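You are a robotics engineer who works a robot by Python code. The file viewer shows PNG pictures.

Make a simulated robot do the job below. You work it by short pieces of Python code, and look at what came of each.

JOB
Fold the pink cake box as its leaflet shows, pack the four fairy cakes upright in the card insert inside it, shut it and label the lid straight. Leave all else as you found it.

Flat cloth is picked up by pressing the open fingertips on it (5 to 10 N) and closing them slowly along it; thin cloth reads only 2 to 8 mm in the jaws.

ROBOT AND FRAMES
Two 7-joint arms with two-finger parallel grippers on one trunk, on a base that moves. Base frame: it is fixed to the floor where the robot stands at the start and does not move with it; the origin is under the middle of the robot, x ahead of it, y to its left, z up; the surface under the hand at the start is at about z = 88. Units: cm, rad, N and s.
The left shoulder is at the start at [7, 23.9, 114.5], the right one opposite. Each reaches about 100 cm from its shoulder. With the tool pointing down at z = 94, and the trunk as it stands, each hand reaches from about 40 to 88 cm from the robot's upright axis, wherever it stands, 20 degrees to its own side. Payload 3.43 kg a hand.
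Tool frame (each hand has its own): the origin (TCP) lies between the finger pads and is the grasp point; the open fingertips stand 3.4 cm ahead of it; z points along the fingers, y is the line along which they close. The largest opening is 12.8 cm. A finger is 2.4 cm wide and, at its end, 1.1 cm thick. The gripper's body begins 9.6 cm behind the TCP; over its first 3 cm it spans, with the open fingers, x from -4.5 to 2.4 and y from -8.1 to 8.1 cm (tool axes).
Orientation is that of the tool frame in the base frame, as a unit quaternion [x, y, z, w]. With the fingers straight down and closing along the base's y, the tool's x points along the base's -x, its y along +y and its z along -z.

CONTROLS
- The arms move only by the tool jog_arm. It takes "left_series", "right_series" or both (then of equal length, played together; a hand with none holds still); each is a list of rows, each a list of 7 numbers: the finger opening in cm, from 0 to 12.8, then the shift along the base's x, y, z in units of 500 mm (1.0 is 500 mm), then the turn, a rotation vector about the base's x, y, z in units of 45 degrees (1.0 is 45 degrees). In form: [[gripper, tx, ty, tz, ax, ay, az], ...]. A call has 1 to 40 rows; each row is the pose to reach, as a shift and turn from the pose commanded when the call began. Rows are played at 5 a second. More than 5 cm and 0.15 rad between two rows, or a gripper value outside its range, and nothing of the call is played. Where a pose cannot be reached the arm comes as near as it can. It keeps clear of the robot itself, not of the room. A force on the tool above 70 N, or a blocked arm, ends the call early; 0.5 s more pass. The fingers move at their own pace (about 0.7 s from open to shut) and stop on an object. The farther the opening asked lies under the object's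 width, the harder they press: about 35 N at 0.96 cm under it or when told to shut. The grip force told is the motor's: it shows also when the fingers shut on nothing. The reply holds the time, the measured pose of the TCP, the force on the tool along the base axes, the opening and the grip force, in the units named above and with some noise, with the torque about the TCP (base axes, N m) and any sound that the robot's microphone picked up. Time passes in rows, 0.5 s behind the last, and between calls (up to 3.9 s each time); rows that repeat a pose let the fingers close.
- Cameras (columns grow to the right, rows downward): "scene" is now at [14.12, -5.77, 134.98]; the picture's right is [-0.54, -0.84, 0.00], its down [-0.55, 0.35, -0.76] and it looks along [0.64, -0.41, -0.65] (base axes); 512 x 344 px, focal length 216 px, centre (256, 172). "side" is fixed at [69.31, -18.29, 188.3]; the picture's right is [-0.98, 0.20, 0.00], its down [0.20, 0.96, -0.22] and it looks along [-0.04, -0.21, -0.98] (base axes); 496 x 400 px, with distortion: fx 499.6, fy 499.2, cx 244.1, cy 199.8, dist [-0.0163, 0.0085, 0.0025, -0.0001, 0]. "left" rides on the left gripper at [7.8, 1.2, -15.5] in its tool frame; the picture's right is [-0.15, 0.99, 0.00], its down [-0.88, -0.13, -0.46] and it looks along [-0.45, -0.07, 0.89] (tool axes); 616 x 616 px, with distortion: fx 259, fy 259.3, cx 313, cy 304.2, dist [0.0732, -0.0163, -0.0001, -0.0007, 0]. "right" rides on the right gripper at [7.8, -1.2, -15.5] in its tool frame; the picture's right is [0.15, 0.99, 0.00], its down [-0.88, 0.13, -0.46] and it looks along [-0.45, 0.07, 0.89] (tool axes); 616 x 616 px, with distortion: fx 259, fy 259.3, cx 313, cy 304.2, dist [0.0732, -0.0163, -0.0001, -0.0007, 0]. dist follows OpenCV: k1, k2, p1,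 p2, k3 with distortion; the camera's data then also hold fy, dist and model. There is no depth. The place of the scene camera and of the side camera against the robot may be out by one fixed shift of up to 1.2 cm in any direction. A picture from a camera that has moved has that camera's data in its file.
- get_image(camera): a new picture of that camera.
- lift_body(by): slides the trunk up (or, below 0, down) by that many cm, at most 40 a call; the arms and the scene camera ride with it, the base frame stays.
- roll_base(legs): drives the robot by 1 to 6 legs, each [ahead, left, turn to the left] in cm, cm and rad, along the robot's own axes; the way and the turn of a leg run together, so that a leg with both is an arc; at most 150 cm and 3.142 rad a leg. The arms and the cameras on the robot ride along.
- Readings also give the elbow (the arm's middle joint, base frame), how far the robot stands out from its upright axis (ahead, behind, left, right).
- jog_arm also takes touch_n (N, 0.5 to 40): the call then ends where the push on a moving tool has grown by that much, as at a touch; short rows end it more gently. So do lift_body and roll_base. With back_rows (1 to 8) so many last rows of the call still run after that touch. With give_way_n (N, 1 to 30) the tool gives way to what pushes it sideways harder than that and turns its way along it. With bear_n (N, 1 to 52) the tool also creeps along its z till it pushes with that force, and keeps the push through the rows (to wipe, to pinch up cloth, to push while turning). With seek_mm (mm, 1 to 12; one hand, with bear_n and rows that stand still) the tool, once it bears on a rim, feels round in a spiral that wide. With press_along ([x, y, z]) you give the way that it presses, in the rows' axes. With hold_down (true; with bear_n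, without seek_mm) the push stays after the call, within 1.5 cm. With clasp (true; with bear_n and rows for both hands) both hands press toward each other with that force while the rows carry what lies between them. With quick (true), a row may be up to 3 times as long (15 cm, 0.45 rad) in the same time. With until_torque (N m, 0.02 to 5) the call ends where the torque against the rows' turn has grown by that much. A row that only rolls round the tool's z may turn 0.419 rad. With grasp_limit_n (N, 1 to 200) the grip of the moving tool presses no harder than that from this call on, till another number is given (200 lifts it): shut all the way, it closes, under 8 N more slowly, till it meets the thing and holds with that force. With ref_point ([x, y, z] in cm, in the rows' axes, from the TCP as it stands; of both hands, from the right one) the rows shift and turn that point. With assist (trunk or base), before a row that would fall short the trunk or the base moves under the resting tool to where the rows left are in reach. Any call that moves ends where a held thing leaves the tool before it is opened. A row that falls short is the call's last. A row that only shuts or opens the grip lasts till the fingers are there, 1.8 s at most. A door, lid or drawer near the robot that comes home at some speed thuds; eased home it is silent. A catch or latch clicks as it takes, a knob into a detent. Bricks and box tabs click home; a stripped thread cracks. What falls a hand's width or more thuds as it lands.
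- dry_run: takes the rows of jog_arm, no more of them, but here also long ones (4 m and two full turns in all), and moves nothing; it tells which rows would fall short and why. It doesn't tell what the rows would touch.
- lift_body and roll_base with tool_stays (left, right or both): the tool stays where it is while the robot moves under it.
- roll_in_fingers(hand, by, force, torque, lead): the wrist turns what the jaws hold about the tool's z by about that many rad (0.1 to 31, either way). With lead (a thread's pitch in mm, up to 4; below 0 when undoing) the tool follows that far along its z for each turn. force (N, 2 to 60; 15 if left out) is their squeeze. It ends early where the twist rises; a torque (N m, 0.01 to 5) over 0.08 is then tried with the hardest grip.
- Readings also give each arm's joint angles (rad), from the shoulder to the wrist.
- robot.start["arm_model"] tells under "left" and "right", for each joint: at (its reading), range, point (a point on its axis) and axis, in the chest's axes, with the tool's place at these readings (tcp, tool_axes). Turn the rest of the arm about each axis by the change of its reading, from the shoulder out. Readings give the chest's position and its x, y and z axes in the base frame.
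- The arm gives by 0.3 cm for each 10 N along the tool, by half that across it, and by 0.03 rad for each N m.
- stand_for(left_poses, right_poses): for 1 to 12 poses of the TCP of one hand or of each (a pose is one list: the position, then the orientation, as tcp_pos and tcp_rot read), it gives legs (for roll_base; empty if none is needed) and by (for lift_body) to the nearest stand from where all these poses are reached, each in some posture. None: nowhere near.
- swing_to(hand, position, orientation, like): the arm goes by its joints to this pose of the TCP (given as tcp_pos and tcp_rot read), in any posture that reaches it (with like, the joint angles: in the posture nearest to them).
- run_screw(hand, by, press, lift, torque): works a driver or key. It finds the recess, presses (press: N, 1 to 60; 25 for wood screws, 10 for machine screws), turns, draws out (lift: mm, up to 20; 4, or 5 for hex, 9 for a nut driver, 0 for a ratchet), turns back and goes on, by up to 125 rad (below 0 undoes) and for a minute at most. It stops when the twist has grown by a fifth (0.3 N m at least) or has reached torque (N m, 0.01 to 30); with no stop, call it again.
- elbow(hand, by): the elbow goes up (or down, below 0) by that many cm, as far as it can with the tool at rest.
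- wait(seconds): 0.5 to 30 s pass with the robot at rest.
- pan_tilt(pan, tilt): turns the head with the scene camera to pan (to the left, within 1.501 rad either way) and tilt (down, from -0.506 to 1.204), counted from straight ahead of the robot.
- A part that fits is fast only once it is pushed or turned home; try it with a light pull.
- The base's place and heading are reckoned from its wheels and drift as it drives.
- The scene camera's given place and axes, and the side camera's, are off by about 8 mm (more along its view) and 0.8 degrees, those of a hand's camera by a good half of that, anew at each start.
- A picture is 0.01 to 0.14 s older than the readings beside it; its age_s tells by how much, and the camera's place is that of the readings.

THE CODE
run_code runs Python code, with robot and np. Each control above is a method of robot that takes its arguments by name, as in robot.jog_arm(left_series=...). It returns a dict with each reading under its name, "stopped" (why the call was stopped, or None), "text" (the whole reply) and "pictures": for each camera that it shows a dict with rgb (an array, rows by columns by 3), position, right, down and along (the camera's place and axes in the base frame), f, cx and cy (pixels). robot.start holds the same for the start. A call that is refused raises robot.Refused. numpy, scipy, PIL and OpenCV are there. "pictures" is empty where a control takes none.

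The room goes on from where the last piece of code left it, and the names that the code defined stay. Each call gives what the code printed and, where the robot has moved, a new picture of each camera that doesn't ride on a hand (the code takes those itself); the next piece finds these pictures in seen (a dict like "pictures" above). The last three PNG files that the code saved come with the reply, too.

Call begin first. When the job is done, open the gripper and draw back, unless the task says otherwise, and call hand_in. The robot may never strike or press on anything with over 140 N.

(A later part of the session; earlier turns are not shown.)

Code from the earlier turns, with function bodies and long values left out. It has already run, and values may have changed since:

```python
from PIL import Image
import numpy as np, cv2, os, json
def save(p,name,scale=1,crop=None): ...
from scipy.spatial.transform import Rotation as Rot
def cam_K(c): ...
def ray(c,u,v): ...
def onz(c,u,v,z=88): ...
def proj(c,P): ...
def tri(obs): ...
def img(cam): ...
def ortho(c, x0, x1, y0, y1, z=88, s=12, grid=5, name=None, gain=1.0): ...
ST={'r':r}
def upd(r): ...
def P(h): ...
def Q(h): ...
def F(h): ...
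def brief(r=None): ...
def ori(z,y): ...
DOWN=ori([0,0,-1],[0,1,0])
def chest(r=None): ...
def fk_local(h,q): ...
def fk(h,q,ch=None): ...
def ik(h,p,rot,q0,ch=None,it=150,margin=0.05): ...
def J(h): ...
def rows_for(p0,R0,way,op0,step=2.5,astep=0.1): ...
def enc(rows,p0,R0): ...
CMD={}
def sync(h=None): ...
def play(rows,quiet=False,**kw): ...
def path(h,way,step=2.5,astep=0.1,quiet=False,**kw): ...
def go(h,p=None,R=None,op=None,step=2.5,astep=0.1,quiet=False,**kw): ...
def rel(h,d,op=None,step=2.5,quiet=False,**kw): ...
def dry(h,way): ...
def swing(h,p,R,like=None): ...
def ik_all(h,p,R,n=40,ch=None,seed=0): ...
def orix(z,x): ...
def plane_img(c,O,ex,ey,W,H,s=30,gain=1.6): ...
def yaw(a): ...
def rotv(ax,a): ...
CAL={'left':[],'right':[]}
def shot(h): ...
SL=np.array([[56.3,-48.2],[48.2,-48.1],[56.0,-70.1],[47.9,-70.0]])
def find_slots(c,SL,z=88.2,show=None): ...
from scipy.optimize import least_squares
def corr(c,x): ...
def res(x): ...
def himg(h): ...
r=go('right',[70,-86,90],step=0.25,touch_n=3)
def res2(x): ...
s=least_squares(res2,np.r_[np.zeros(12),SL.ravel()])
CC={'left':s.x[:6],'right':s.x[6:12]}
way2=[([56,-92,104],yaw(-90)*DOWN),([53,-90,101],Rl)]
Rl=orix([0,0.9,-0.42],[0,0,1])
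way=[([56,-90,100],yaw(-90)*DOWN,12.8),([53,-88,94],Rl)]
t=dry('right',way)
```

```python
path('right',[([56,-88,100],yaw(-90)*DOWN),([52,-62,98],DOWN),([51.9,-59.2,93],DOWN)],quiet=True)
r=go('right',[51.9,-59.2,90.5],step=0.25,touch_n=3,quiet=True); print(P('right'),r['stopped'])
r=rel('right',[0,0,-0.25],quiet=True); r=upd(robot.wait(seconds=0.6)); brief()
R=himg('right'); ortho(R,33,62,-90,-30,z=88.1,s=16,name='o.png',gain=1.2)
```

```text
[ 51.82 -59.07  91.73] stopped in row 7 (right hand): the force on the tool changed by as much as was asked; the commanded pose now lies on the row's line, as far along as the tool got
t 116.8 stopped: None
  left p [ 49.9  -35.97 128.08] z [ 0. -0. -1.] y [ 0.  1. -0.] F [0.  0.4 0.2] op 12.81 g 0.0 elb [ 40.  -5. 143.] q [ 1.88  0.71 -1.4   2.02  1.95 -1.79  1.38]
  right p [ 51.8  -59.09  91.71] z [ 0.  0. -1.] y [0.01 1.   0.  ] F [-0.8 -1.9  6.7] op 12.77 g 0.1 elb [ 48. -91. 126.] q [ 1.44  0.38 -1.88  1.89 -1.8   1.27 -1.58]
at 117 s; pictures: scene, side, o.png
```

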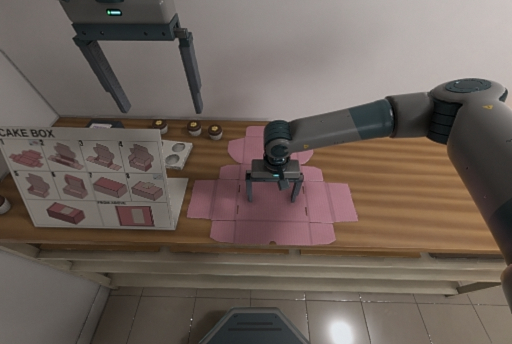

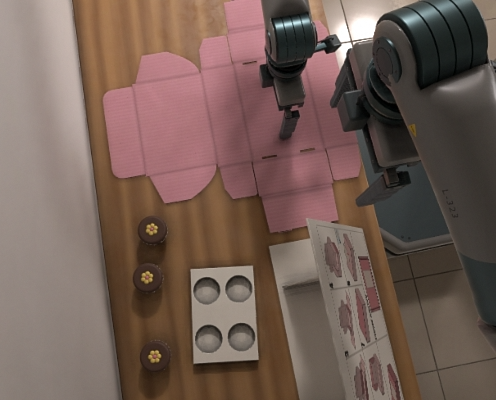

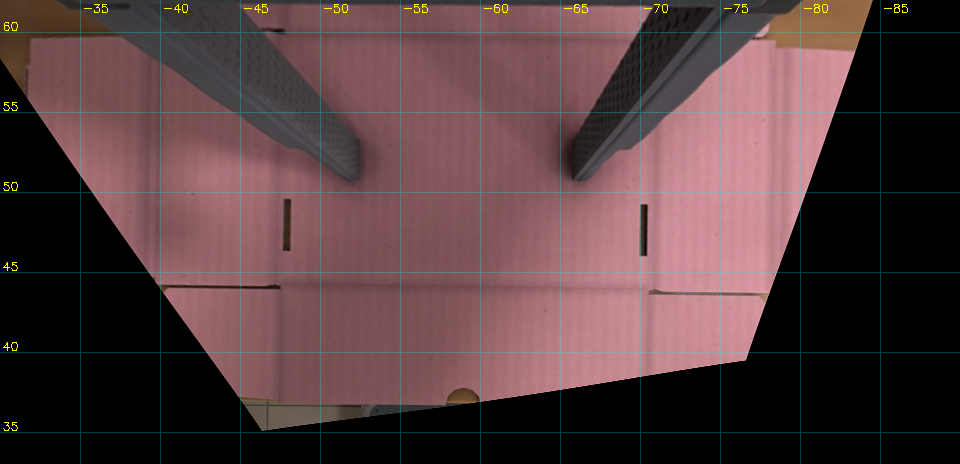

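```python
p=CMD['right'][0]
r=go('right',p+[0,-8,0],step=1.0); 
R=himg('right'); a=ortho(R,33,62,-100,-40,z=88.2,s=12,gain=1.2)
save(a,'o.png')
```

```text
t 118.9 stopped: None
  left p [ 49.9  -35.97 128.1 ] z [ 0. -0. -1.] y [ 0.  1. -0.] F [-0.6 -0.2 -1. ] op 12.81 g 0.1 elb [ 40.  -5. 143.] q [ 1.88  0.71 -1.4   2.02  1.95 -1.79  1.37]
  right p [ 51.79 -67.11  91.73] z [ 0.  0. -1.] y [0.01 1.   0.  ] F [-0.1  2.4  5.4] op 12.76 g 0.0 elb [ 45. -98. 127.] q [ 1.45  0.57 -1.9   1.97 -1.83  1.25 -1.67]
  ! right joints allow a turn about the tool's z of: [5.061, -1.396]
at 119 s; pictures: scene, side, o.png
```

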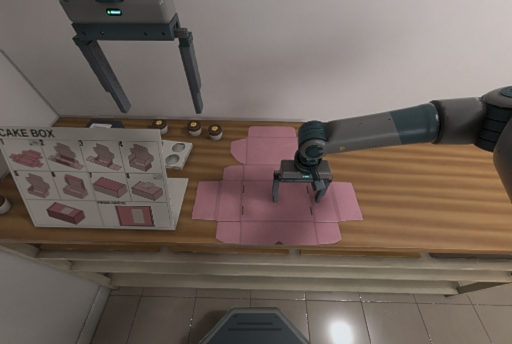

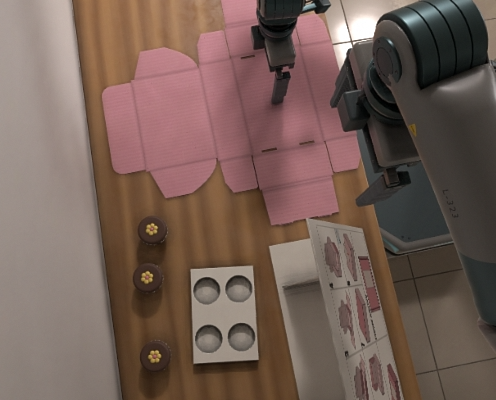

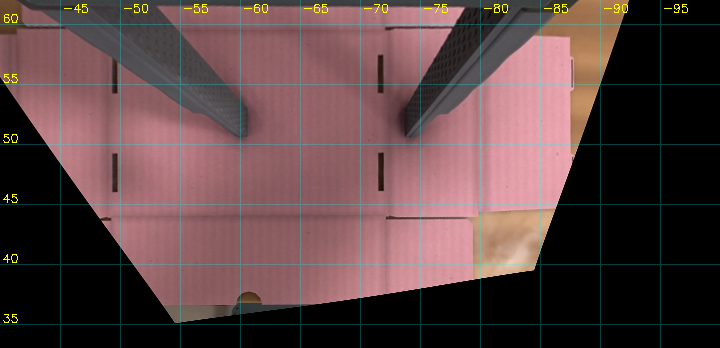

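```python
r=rel('right',[0,0,0.6],quiet=True); go('right',[51.8,-57,92.2],quiet=True)
r=go('right',[51.8,-57,91.2],step=0.25,quiet=True); r=upd(robot.wait(seconds=0.6)); print(P('right'),F('right'))
for k in range(3):
    r=rel('right',[0,-1.5,0],step=0.5,quiet=True); print(P('right'),F('right'),r['right_moment'])
R=himg('right'); a=ortho(R,33,62,-100,-40,z=88.2,s=12,gain=1.2)
save(a,'o.png')
```

```text
[ 51.87 -57.12  91.69] [-4.1 -3.7 15.2]
[ 51.79 -58.18  91.68] [-0.7  3.2 12.5] [-0.04, 0.03, 0.0]
[ 51.78 -59.72  91.63] [-0.4  5.2 11.8] [-0.05, 0.04, -0.03]
[ 51.74 -61.29  91.67] [-1.8  3.8 13.9] [-0.13, 0.05, -0.11]
at 127 s; pictures: scene, side, o.png
```

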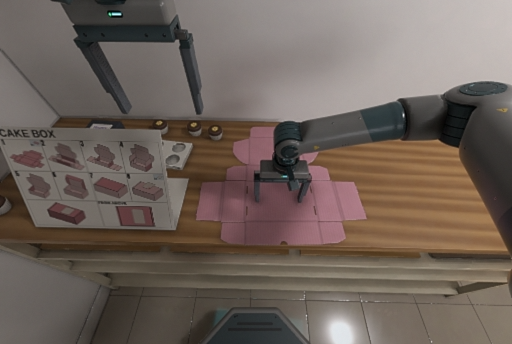

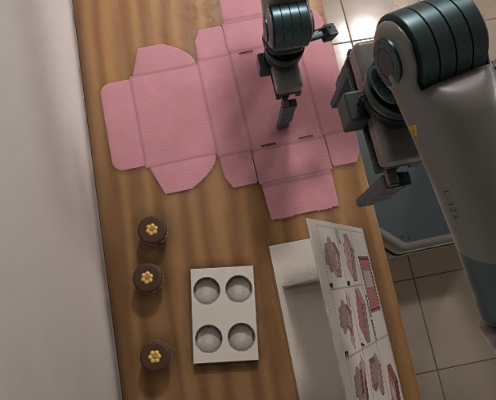

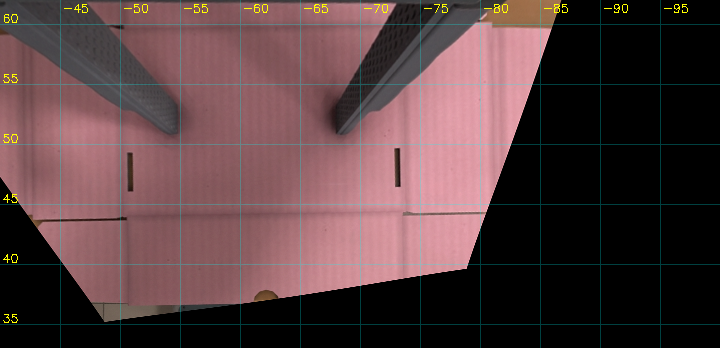

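```python
rel('right',[0,0,3],quiet=True)
go('right',[64,-62,110],quiet=True); 
R=shot('right'); R=corr(R,CC['right']); ortho(R,33,97,-95,-28,z=88.2,s=15,name='o.png',gain=1.2)
print(ST['r']['robot x, y, heading'])
```

```text
[0.2, -54.12, 0.001]
at 131 s; pictures: scene, side, o.png
```

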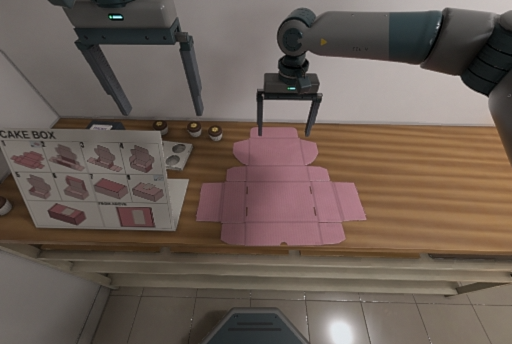

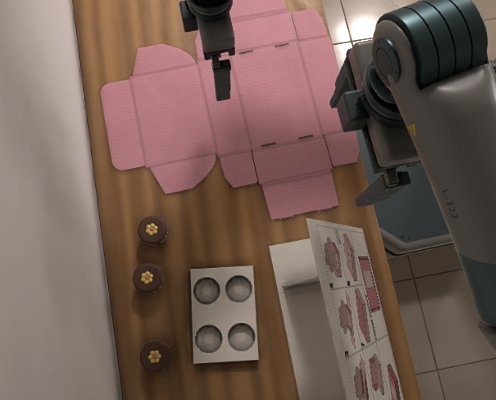

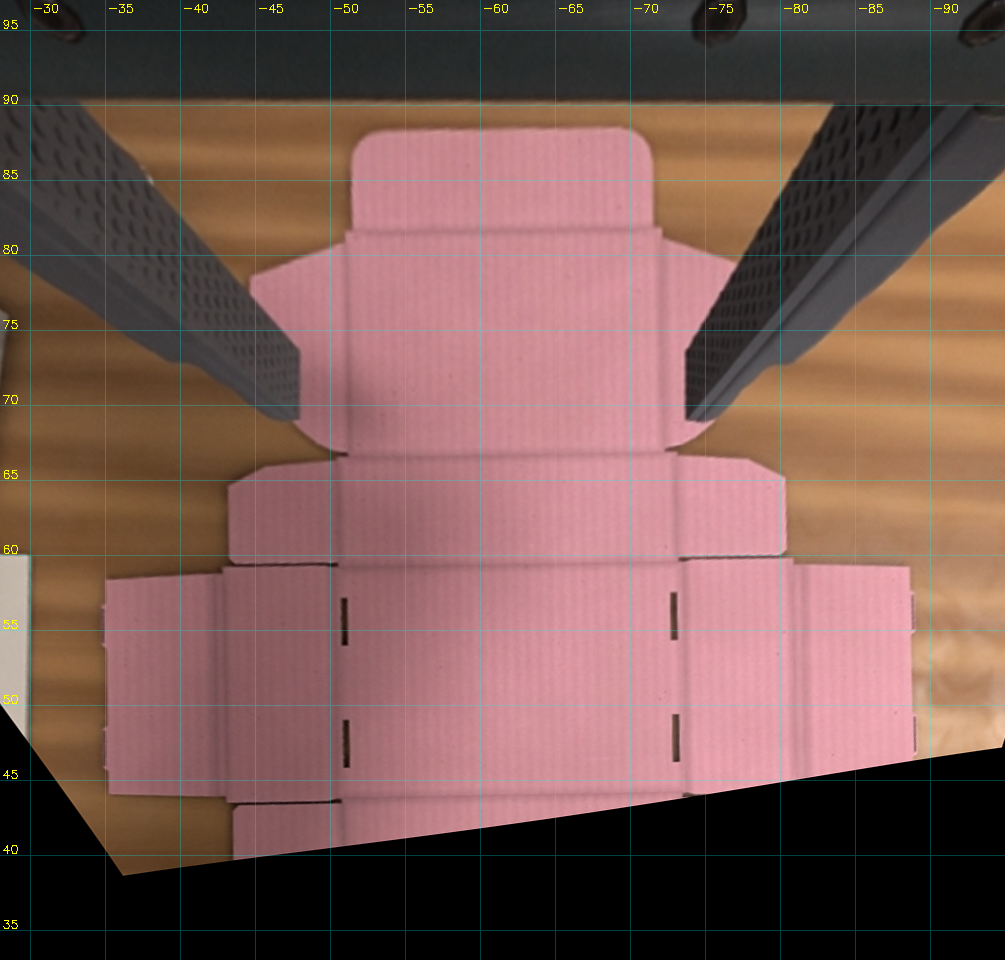

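```python
go('left',[48,-40,134],quiet=True)
r=upd(robot.lift_body(by=-8)); sync(); brief()
r=upd(robot.roll_base(legs=[[2.5,0,0]])); sync(); print(r['robot x, y, heading'],r['stands out'],r['stopped'])
Rt=ori([0.39,0,-0.92],[0,1,0])
way=[([80,-61.6,100],Rt),([89.3,-61.6,94],Rt),([89.3,-61.6,91.5],Rt)]
print(dry('right',way))
```

```text
t 133.9 stopped: None
  left p [ 48.15 -40.1  126.18] z [ 0. -0. -1.] y [ 0.  1. -0.] F [-0.1  0.4  0.1] op 12.81 g 0.1 elb [ 40.  -8. 141.] q [ 2.02  0.61 -1.43  1.97  2.07 -1.78  1.44]
  right p [ 63.88 -62.12 101.98] z [-0. -0. -1.] y [ 0.  1. -0.] F [-0.5 -0.3 -0.3] op 12.8 g 0.0 elb [ 48. -92. 129.] q [ 1.68  0.41 -1.71  1.6  -1.48  1.47 -1.95]
[2.82, -53.74, 0.004] [68.7, 29.9, 53.2, 45.3] None
every row is in reach
at 136 s; pictures: scene, side
```

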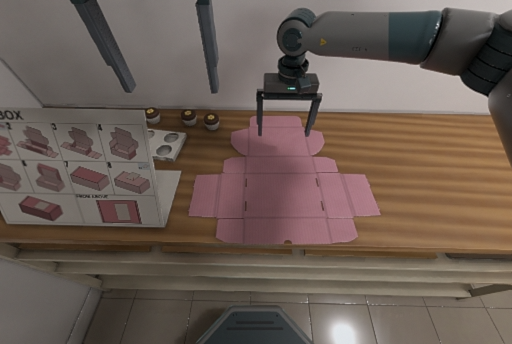

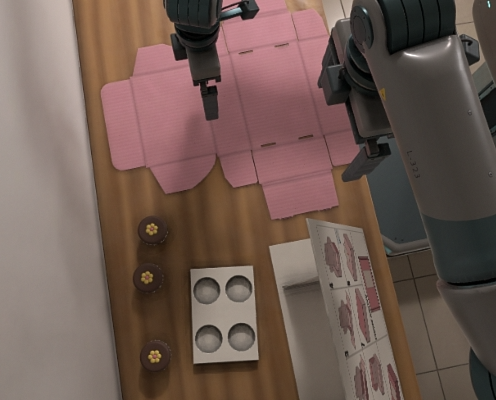

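```python
path('right',[([80,-61.6,100],Rt),([87,-61.6,94],Rt)],quiet=True)
R=shot('right'); R=corr(R,CC['right']); ortho(R,75,97,-80,-43,z=88.1,s=22,name='o.png',gain=1.2); brief()
```

```text
t 138.6 stopped: None
  left p [ 50.57 -40.04 126.13] z [ 0. -0. -1.] y [ 0.  1. -0.] F [ 0.4 -0.4 -0.2] op 12.81 g 0.0 elb [ 43.  -8. 141.] q [ 2.02  0.61 -1.43  1.97  2.07 -1.78  1.44]
  right p [ 87.03 -61.58  93.72] z [ 0.39 -0.   -0.92] y [ 0.  1. -0.] F [-1.3  1.1 -0.4] op 12.8 g 0.1 elb [ 52. -84. 122.] q [ 1.52  0.21 -1.76  1.03 -1.83  1.12 -2.21]
at 139 s; pictures: scene, side, o.png
```

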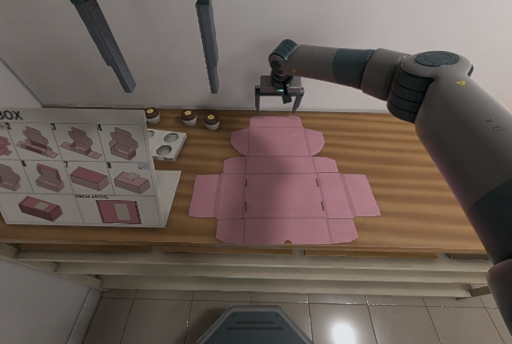

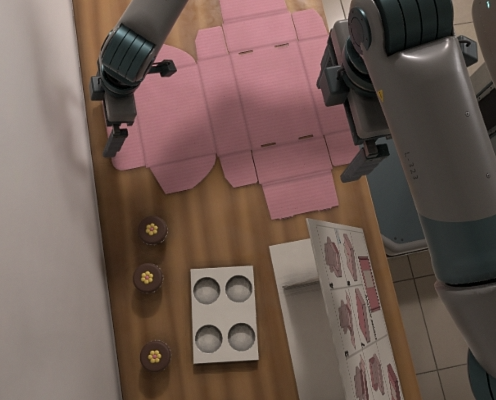

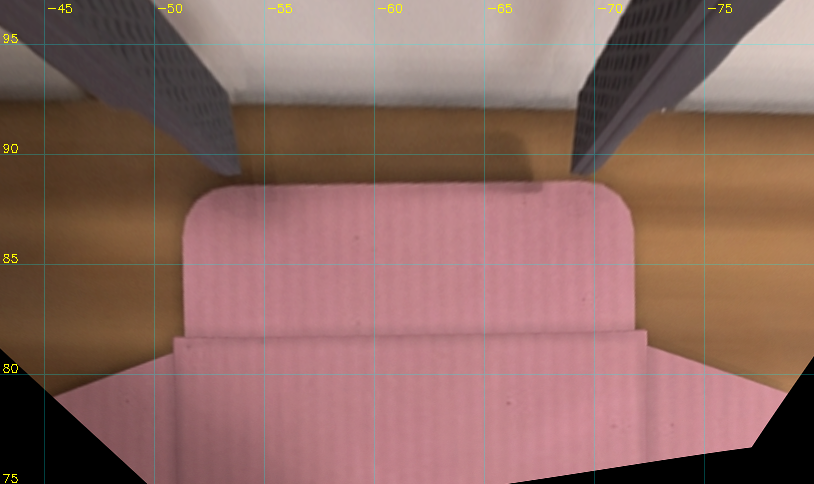

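```python
go('right',[89.05,-61.6,93],op=11,step=1,quiet=True,touch_n=4); print(P('right'),ST['r']['stopped'])
r=go('right',[89.05,-61.6,91.0],step=0.2,touch_n=2,quiet=True); print(P('right'),F('right'),r['stopped'])
z0=P('right')[2]
r=go('right',[88.0,-61.6,z0-0.03],step=0.3,quiet=True); print(P('right'),F('right'))
r=go('right',[85.5,-61.6,z0-0.03],step=0.3,quiet=True); print(P('right'),F('right'))
R=shot('right'); R=corr(R,CC['right']); ortho(R,75,97,-80,-43,z=88.1,s=16,name='o.png',gain=1.2)
```

```text
[ 89.18 -61.49  92.84] None
[ 89.4  -61.6   91.57] [0.3 0.6 1.7] stopped in row 9 (right hand): the force on the tool changed by as much as was asked; the commanded pose now lies on the row's line, as far along as the tool got
[ 87.79 -61.58  91.63] [0.6 0.7 0.9]
[ 85.34 -61.7   91.74] [1.1 0.4 1. ]
at 147 s; pictures: scene, side, o.png
```

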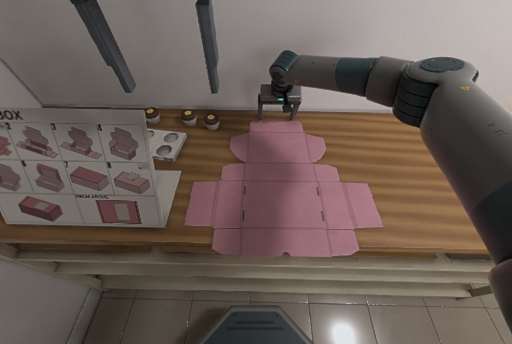

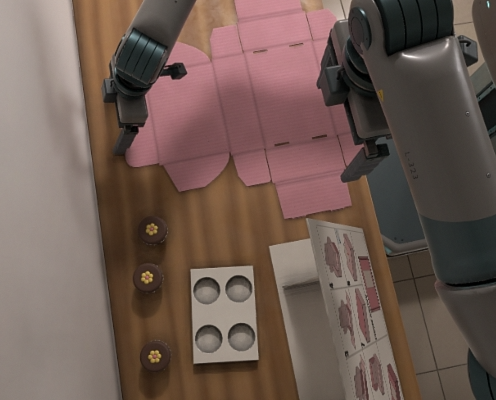

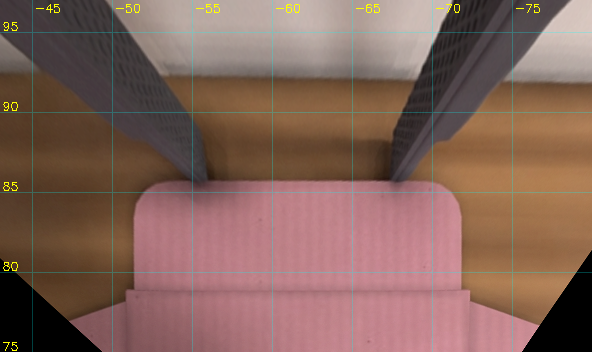

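```python
r=go('right',[82.4,-61.6,z0-0.1],step=0.3,quiet=True); print(P('right'),F('right'))
path('right',[([83.2,-61.6,93],None),([75,-64,104],None),([56,-66,108],DOWN,12.8)],quiet=True)
R=shot('right'); R=corr(R,CC['right']); ortho(R,28,66,-95,-30,z=88.2,s=14,name='o.png',gain=1.2)
upd(robot.pan_tilt(pan=-1.5,tilt=0.9)); S=img('scene'); save(S,'s.png',1.5)
print({k:v for k,v in S.items() if k!='rgb'})
upd(robot.pan_tilt(pan=0,tilt=0.9));
```

```text
[ 82.11 -61.61  91.69] [1.1 0.  1.7]
{'position': array([  9.1 , -62.97, 143.18]), 'right': array([-0.997, -0.075,  0.004]), 'down': array([-0.061,  0.781, -0.621]), 'along': array([ 0.043, -0.62 , -0.783]), 'f': 215.8, 'cx': 256.0, 'cy': 172.0, 'age_s': 0.051}
at 158 s; pictures: scene, side, o.png, s.png
```

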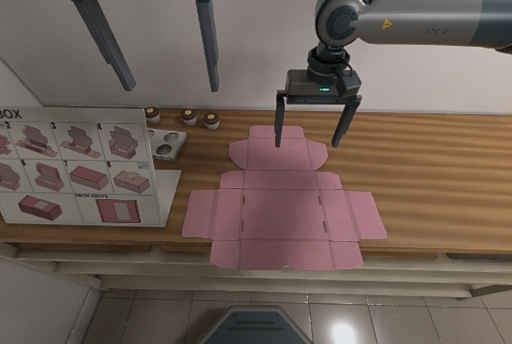

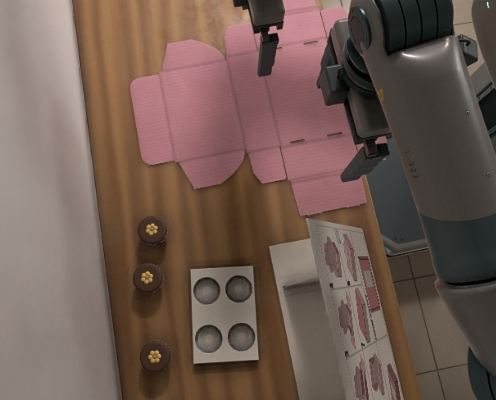

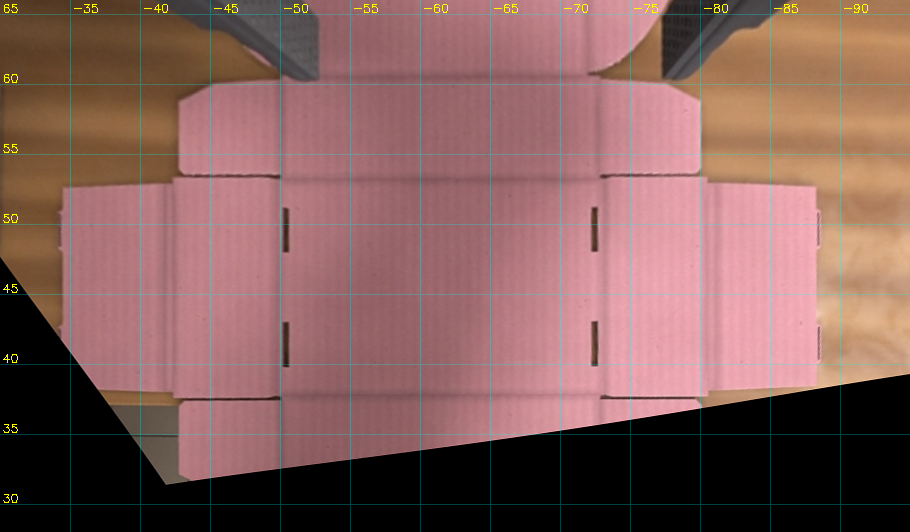

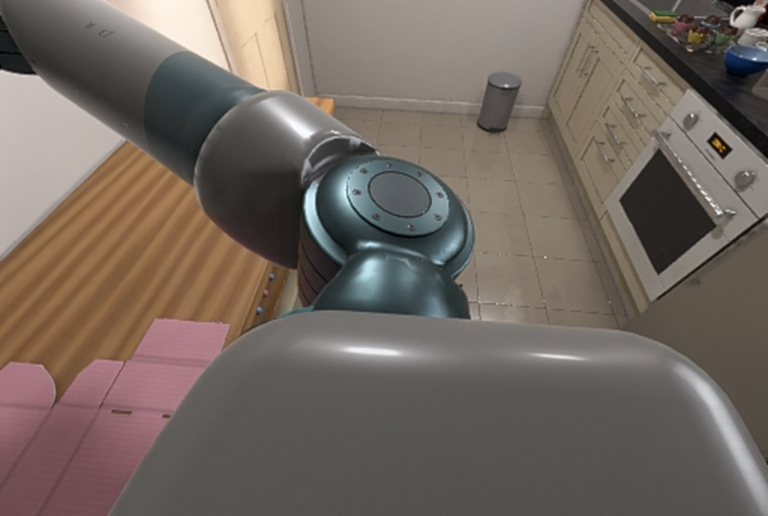

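```python
print(onz(S,620/1.5,325/1.5,0),onz(S,550/1.5,118/1.5,0))
BOX={'c':np.array([45.55,-61.4,88.1]),'yaw':0.0}
ANG={k:0.0 for k in ['F','B','lid','tuck','FeL','FeR','BeL','BeR','oL','oR','sL','sR','iL','iR','fL','fR']}
def mk():
    p={}
    p['base']=(None,None,None,[(-7.72,-11.55),(7.72,-11.55),(7.72,11.55),(-7.72,11.55)])
    p['F']=('base',(-7.72,0),(-1,0),[(-7.72,-11.3),(-14.95,-11.3),(-14.95,11.3),(-7.72,11.3)])
    p['B']=('base',(7.72,0),(1,0),[(7.72,-11.3),(15.0,-11.3),(15.0,11.3),(7.72,11.3)])
    p['lid']=('B',(15.0,0),(1,0),[(15,-10.45),(30.0,-10.45),(30.0,10.45),(15,10.45)])
    p['tuck']=('lid',(30.0,0),(1,0),[(30,-10.1),(35,-10.1),(36.3,-9.6),(36.8,-8.3),(36.8,8.3),(36.3,9.6),(35,10.1),(30,10.1)])
    for n,s in (('L',1),('R',-1)):
        for w,t in (('F',-1),('B',1)):
            p[w+'e'+n]=(w,(0,11.3*s),(0,s),[(t*7.95,11.3*s),(t*7.95,18.6*s),(t*13.3,18.6*s),(t*14.45,16.2*s),(t*14.75,11.3*s)])
        p['o'+n]=('base',(0,11.55*s),(0,s),[(-7.8,11.55*s),(-7.8,18.9*s),(7.8,18.9*s),(7.8,11.55*s)])
        p['s'+n]=('o'+n,(0,18.9*s),(0,s),[(-7.4,18.9*s),(-7.4,19.6*s),(7.4,19.6*s),(7.4,18.9*s)])
        p['i'+n]=('s'+n,(0,19.6*s),(0,s),[(-7.35,19.6*s),(-7.15,26.85*s),(7.15,26.85*s),(7.35,19.6*s)])
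        p['f'+n]=('lid',(0,10.45*s),(0,s),[(15.15,10.45*s),(15.7,12.4*s),(17.6,14.7*s),(21.6,16.9*s),(27.3,16.9*s),(29.3,10.45*s)])
    return p
PAN=mk()
def pose(name,A=None,B=None):
    A=A or ANG; B=B or BOX
    if name=='base': return yaw(B['yaw']).as_matrix(),np.array(B['c'],float)
    par,h,d,_=PAN[name]; R,t=pose(par,A,B); h=np.r_[h,0.]; ax=np.cross(np.r_[d,0.],[0,0,1.])
    Ri=Rot.from_rotvec(ax*np.radians(A[name])).as_matrix()
    return R@Ri, R@(h-Ri@h)+t
def W(name,u,v,w=0,A=None,B=None):
    R,t=pose(name,A,B); return R@np.array([u,v,w],float)+t
def draw(c,name,scale=1.6,crop=None,A=None,wire=True,gain=1.25,only=None):
    im=cv2.resize(np.clip(c['rgb']*gain,0,255).astype(np.uint8),None,fx=scale,fy=scale,interpolation=cv2.INTER_CUBIC)
    if wire:
      for k,(par,h,d,poly) in PAN.items():
        if only and k not in only: continue
        pts=np.array([W(k,u,v,0,A) for u,v in poly]); 
        for a,b in zip(pts,np.roll(pts,-1,0)):
            uv=(proj(c,a+(b-a)*np.linspace(0,1,8)[:,None])+.5)*scale-.5
            for e,f in zip(uv[:-1],uv[1:]):
                if np.isfinite(e).all() and np.isfinite(f).all(): cv2.line(im,tuple(int(x*16) for x in e),tuple(int(x*16) for x in f),(0,255,120),1,cv2.LINE_AA,4)
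    if crop: im=im[int(crop[1]*scale):int(crop[3]*scale),int(crop[0]*scale):int(crop[2]*scale)]
    if name: Image.fromarray(im).save(name)
    return im
def look(h):
    c=shot(h); return corr(c,CC[h])
upd(robot.lift_body(by=6)); upd(robot.roll_base(legs=[[-20,-10,0]])); sync(); brief(); print(ST['r']['robot x, y, heading'])
go('left',[54,-58,110],DOWN,quiet=True)
L=look('left'); draw(L,'l.png',1.7,(0,0,616,400))
```

```text
[-100.564 -143.748    0.   ] [-114.202 -341.203    0.   ]
t 162.2 stopped: None
  left p [ 31.01 -49.83 132.02] z [ 0. -0. -1.] y [ 0.01  1.   -0.  ] F [ 0.4 -1.1 -1.1] op 12.81 g 0.2 elb [ 23. -18. 147.] q [ 2.02  0.61 -1.42  1.97  2.07 -1.78  1.43]
  right p [ 36.   -76.05 114.  ] z [ 0. -0. -1.] y [ 0.  1. -0.] F [ 1.   0.2 -0.8] op 12.81 g 0.1 elb [  26. -109.  139.] q [ 1.8   0.58 -1.66  2.   -1.39  1.52 -1.73]
[-16.83, -63.81, -0.002]
at 166 s; pictures: scene, side, l.png
```

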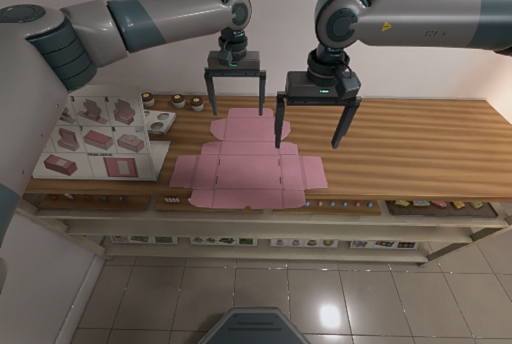

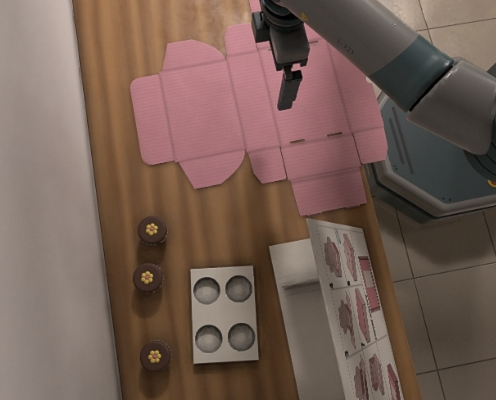

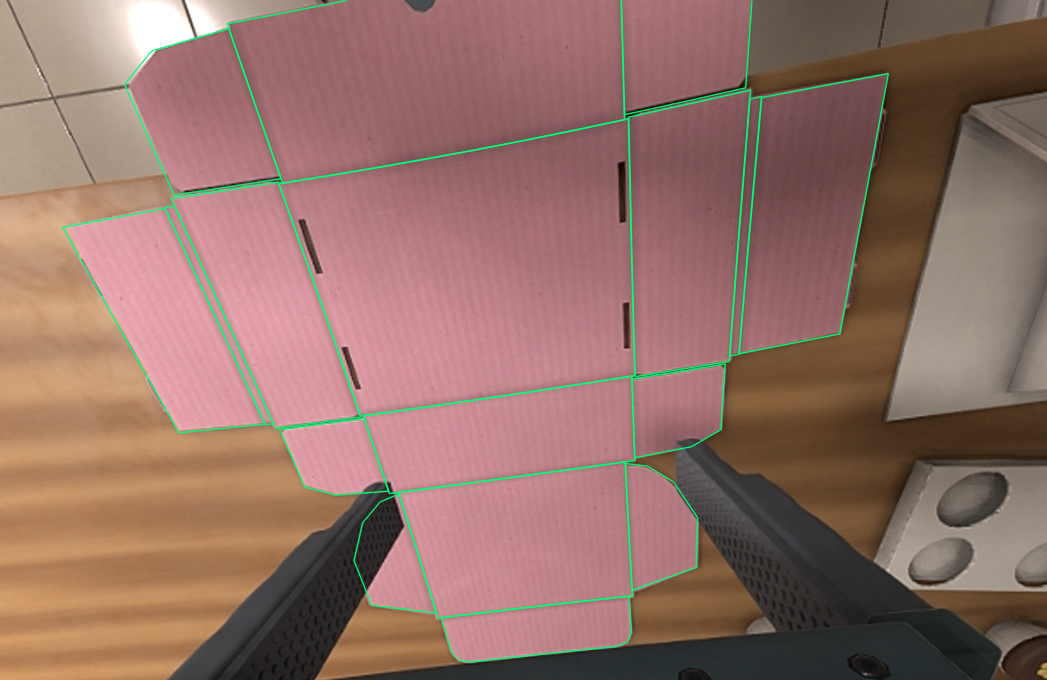

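```python
def touch_down(h,zmin,f=3,extra=0.3):
    p=CMD[h][0].copy(); p[2]=zmin
    r=go(h,p,step=0.25,touch_n=f,quiet=True); z=P(h)[2]
    if not r['stopped']: print('no touch'); return None
    if extra: rel(h,[0,0,-extra],quiet=True)
    upd(robot.wait(seconds=0.6)); print(h,'touch at',z,'F',F(h)); return z
def tcp_for(R,E,off): return np.array(E,float)-R.apply(off)
R45=orix([1,0,-1],[0,0,1])
way=[([30,-80,106],yaw(-90)*DOWN),([25,-70,100],R45,8),(tcp_for(R45,[28,-63,89],[1.2,0,3.4]),R45)]
t=dry('right',way); print(t)
if 'every' in t:
    path('right',way,quiet=True)
    go('left',[49,-59,93],DOWN,op=10,quiet=True); touch_down('left',90.5,extra=0.45)
    brief()
    R=look('right'); draw(R,'r.png',1.5,(0,0,616,400))
```

```text
right hand would fall short: row 2, 3 (row 2: joint 4 at its end (1 is at the shoulder); short by 7.4 cm and 1.03 rad; another posture of the arm reaches the last pose; with assist the robot looks for a place from which the rows are in reach)
at 166 s; pictures: scene, side
```

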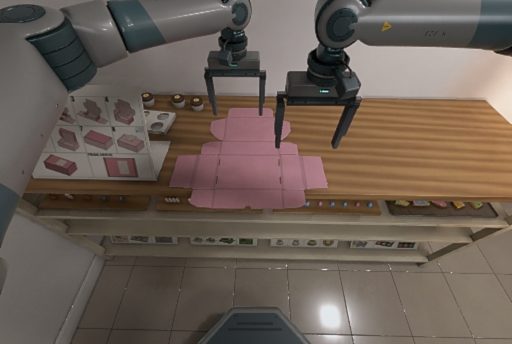

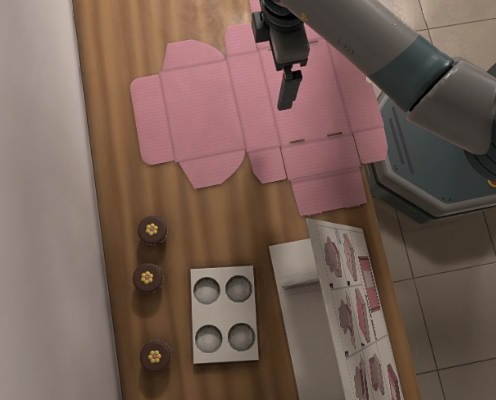

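```python
way=[([34,-74,104],yaw(-90)*DOWN),([34,-70,101],yaw(-170)*DOWN),([31,-64,96],R45,8),(tcp_for(R45,[28,-63,89],[1.2,0,3.4]),R45)]
way2=way+[(tcp_for(R45,[28.5,-63,85.5],[1.2,0,3.4]),R45),(tcp_for(R45,[33,-63,86],[1.2,0,3.4]),R45),(tcp_for(R45,[34.5,-63,91.5],[1.2,0,3.4]),R45),(tcp_for(R45,[40,-63,92.5],[1.2,0,3.4]),R45)]
t=dry('right',way2); print(t)
if 'every' in t:
    path('right',way,quiet=True)
    go('left',[49,-59,93],DOWN,op=10,quiet=True); touch_down('left',90.5,extra=0.45)
    brief()
    R=look('right'); draw(R,'r.png',1.5,(0,0,616,400))
```

```text
every row is in reach
left touch at 91.67 F [-2.5  2.1 11.1]
t 181.7 stopped: None
  left p [ 48.89 -59.02  91.66] z [ 0.  0. -1.] y [0. 1. 0.] F [-2.5  2.1 11.1] op 10.02 g 0.1 elb [ 32. -31. 123.] q [ 1.42  0.29 -1.73  1.39  1.46 -1.35  1.13]
  right p [ 24.42 -62.79  90.65] z [ 0.71 -0.   -0.71] y [ 0. -1.  0.] F [ 0.4  0.7 -0.1] op 7.95 g 0.2 elb [ 31. -84. 118.] q [ 1.32 -0.01 -2.2   2.3  -2.68  1.93  2.45]
at 182 s; pictures: scene, side, r.png
```

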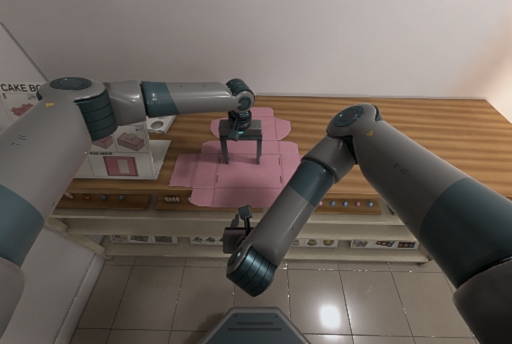

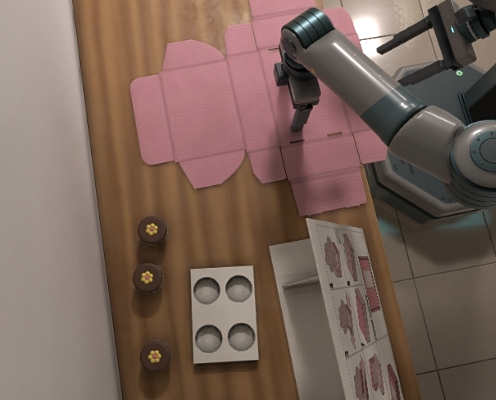

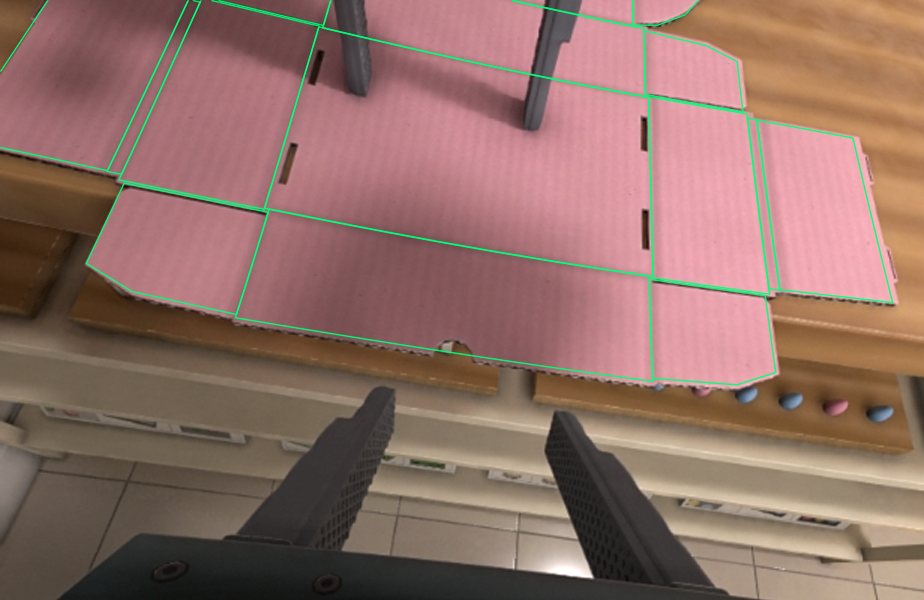

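```python
EO=[1.2,0,3.4]
cx=37.85
def EF(th,r=5.0,y=-63): # point on outer face of the front wall
    t=np.radians(th); return np.array([cx-r*np.cos(t)-0.15*np.sin(t),y,88.1+r*np.sin(t)-0.15*np.cos(t)])
def T45(E): return (tcp_for(R45,E,EO),R45)
path('right',[T45([28.5,-63,85.8]),T45([32.8,-63,86])],step=1,quiet=True); print(F('right'),ST['r']['stopped'])
path('right',[T45([33.2,-63,89]),T45(EF(45))],step=0.6,quiet=True); upd(robot.wait(seconds=1)); print(F('right'),F('left'))
path('right',[T45(EF(a)) for a in range(50,91,5)],step=0.6,quiet=True); upd(robot.wait(seconds=1)); print(F('right'),F('left'))
ANG['F']=90
L=look('left'); a=draw(L,None,1.3,(0,0,616,380))
path('right',[T45(EF(90)+[-5,0,0])],step=0.6,quiet=True); upd(robot.wait(seconds=1)); brief()
L=look('left'); b=draw(L,None,1.3,(0,0,616,380)); save(np.vstack([a,b]),'l.png')
R=look('right'); draw(R,'r.png',1.5,(0,0,616,400))
```

```text
[-2.7  0.2 -0.7] None
[-1.6 -0.6 -4.4] [ 0.6  2.3 16.5]
[-4.2  0.   0.2] [ 2.6 -0.2  8.7]
t 194.9 stopped: None
  left p [ 49.05 -59.1   91.61] z [ 0.  0. -1.] y [-0.01  1.   -0.  ] F [ 1.4  0.6 10.3] op 10.02 g 0.0 elb [ 32. -31. 123.] q [ 1.42  0.29 -1.73  1.39  1.45 -1.35  1.13]
  right p [ 29.44 -62.64  94.81] z [ 0.71 -0.   -0.71] y [ 0. -1.  0.] F [0.6 0.5 0.4] op 7.95 g 0.1 elb [ 33. -87. 123.] q [ 1.46  0.05 -2.12  2.3  -2.59  1.83  2.38]
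at 196 s; pictures: scene, side, l.png, r.png
```

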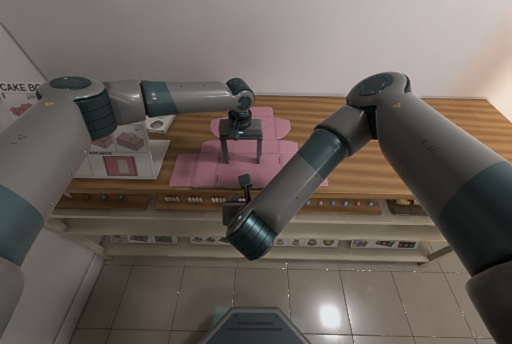

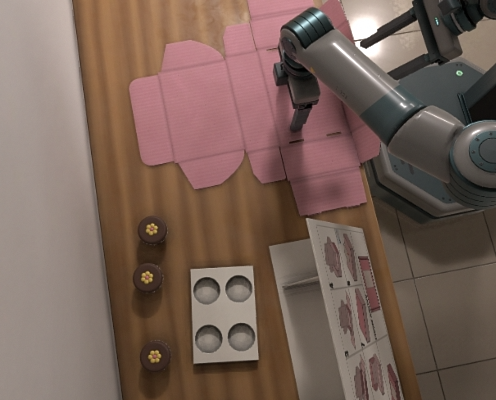

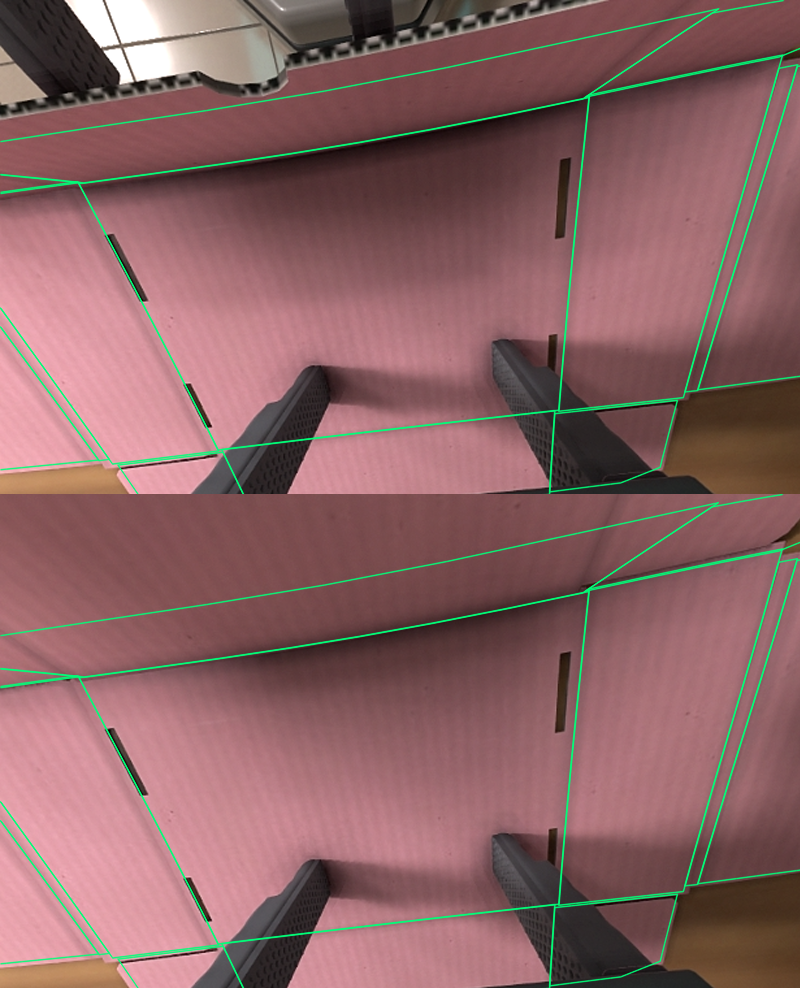

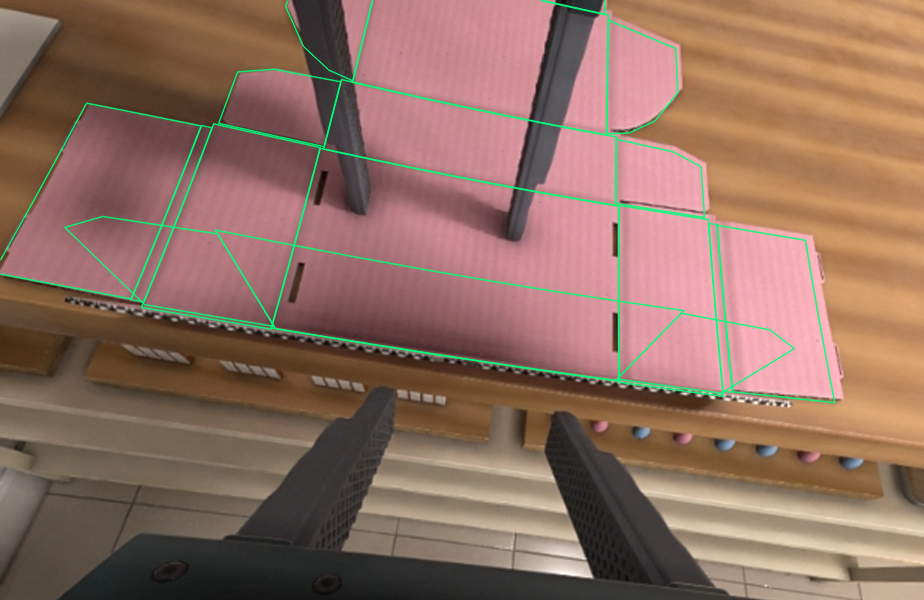

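```python
rel('left',[0,0,-0.2],quiet=True)
path('right',[T45(EF(a,5.5)) for a in range(60,126,5)],step=0.6,quiet=True); upd(robot.wait(seconds=1.5)); print(F('right'),F('left'),P('right'),CMD['right'][0])
ANG['F']=122
L=look('left'); a=draw(L,None,1.3,(0,0,616,380))
path('right',[T45(EF(a,5.5)) for a in range(120,60,-10)],step=0.8,quiet=True); upd(robot.wait(seconds=2)); brief()
ANG['F']=90
L=look('left'); b=draw(L,None,1.3,(0,0,616,380)); save(np.vstack([a,b]),'l.png')
R=look('right'); draw(R,'r.png',1.5,(0,0,616,400))
```

```text
[-3.1 -1.5  3.9] [ 3.4  0.5 12. ] [ 37.41 -62.9   94.44] [ 37.629 -63.     94.247]
t 206.8 stopped: None
  left p [ 49.04 -59.1   91.61] z [ 0.  0. -1.] y [-0.01  1.    0.  ] F [ 2.  -0.4 13.5] op 10.02 g 0.1 elb [ 31. -31. 123.] q [ 1.42  0.29 -1.73  1.39  1.45 -1.35  1.13]
  right p [ 32.44 -62.82  94.92] z [ 0.71 -0.   -0.71] y [-0. -1.  0.] F [-0.3  0.6 -0.8] op 7.95 g 0.1 elb [ 32. -89. 125.] q [ 1.49  0.09 -2.11  2.24 -2.58  1.74  2.31]
at 208 s; pictures: scene, side, l.png, r.png
```

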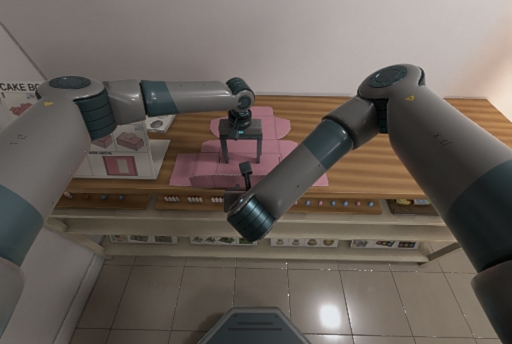

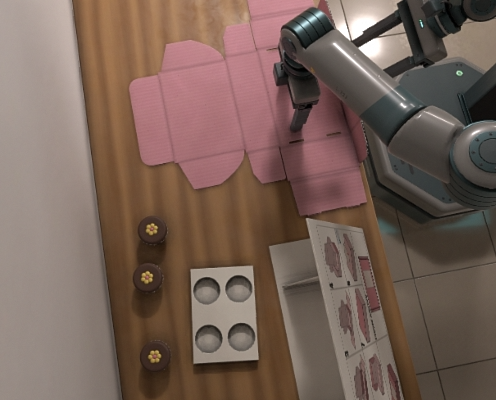

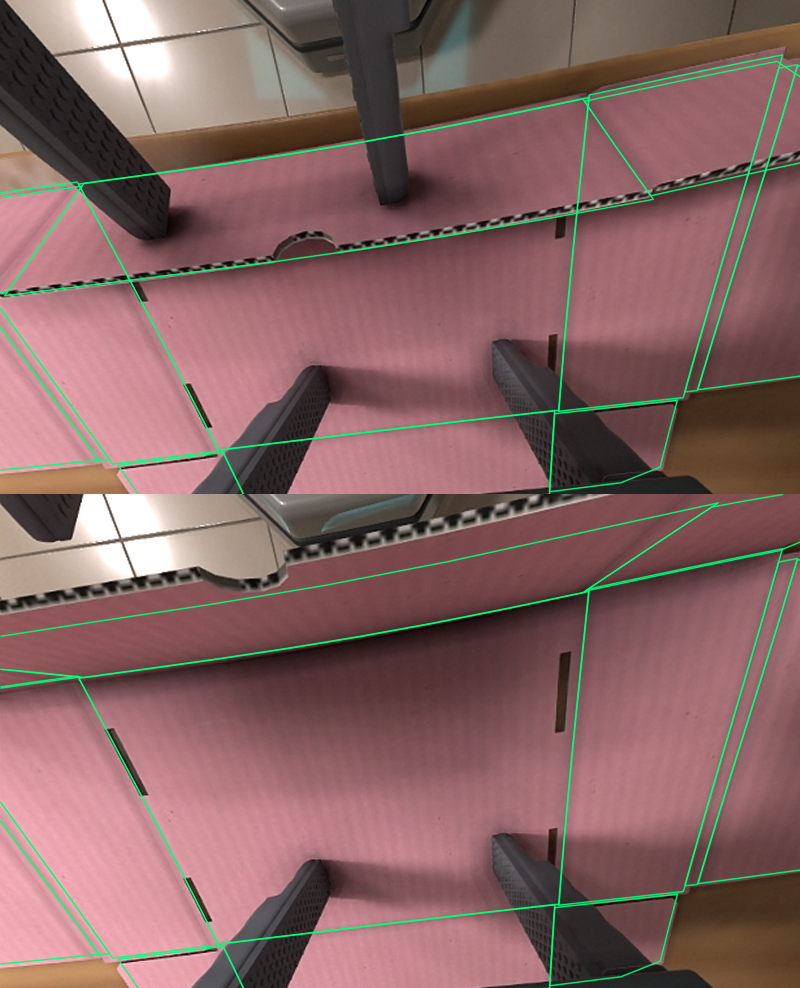

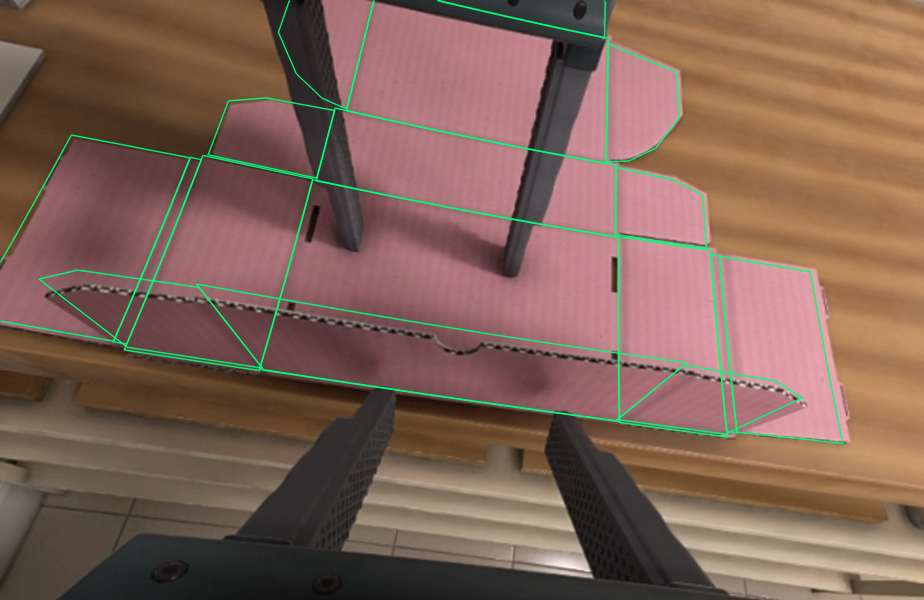

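```python
from scipy.optimize import minimize_scalar
def fit_angle(c,key,panel,a,b,uv,lo=None,hi=None):
    """angle of crease `key` so that edge a-b (or point a if b is None) of `panel` meets the pixel's ray"""
    r=ray(c,*uv); o=np.array(c['position'])
    def d(t):
        A=dict(ANG); A[key]=t; pa=W(panel,*a,A=A)
        if b is None: return np.linalg.norm(np.cross(pa-o,r))
        pb=W(panel,*b,A=A); n=np.cross(r,pb-pa); return abs((pa-o)@n)/np.linalg.norm(n)
    lo=ANG[key]-30 if lo is None else lo; hi=ANG[key]+30 if hi is None else hi
    ts=np.arange(lo,hi,0.25); ds=[d(t) for t in ts]; i=int(np.argmin(ds)); return ts[i],round(ds[i],2)
print(fit_angle(L,'F','F',(-14.95,-11),(-14.95,11),(400/1.3,(532-494)/1.3)), fit_angle(R,'F','F',(-14.95,-11),(-14.95,11),(400/1.5,330/1.5)))
path('right',[T45(EF(a,5.5)) for a in list(range(70,131,5))+[131]],step=0.6,quiet=True); upd(robot.wait(seconds=1.5)); print(F('right'),F('left'),P('right'),CMD['right'][0])
path('right',[T45(EF(a,5.5)) for a in range(120,60,-10)],step=0.8,quiet=True); upd(robot.wait(seconds=2))
L=look('left'); b=draw(L,None,1.3,(0,0,616,250))
upd(robot.wait(seconds=15))
L2=look('left'); a=draw(L2,None,1.3,(0,0,616,250)); save(np.vstack([b,a]),'l.png')
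```

```text
(np.float64(84.5), np.float64(0.01)) (np.float64(85.5), np.float64(0.0))
[-3.3  1.4  2.4] [ 3.2 -0.1 11. ] [ 37.83 -62.89  93.91] [ 38.092 -63.     93.905]
at 233 s; pictures: scene, side, l.png
```

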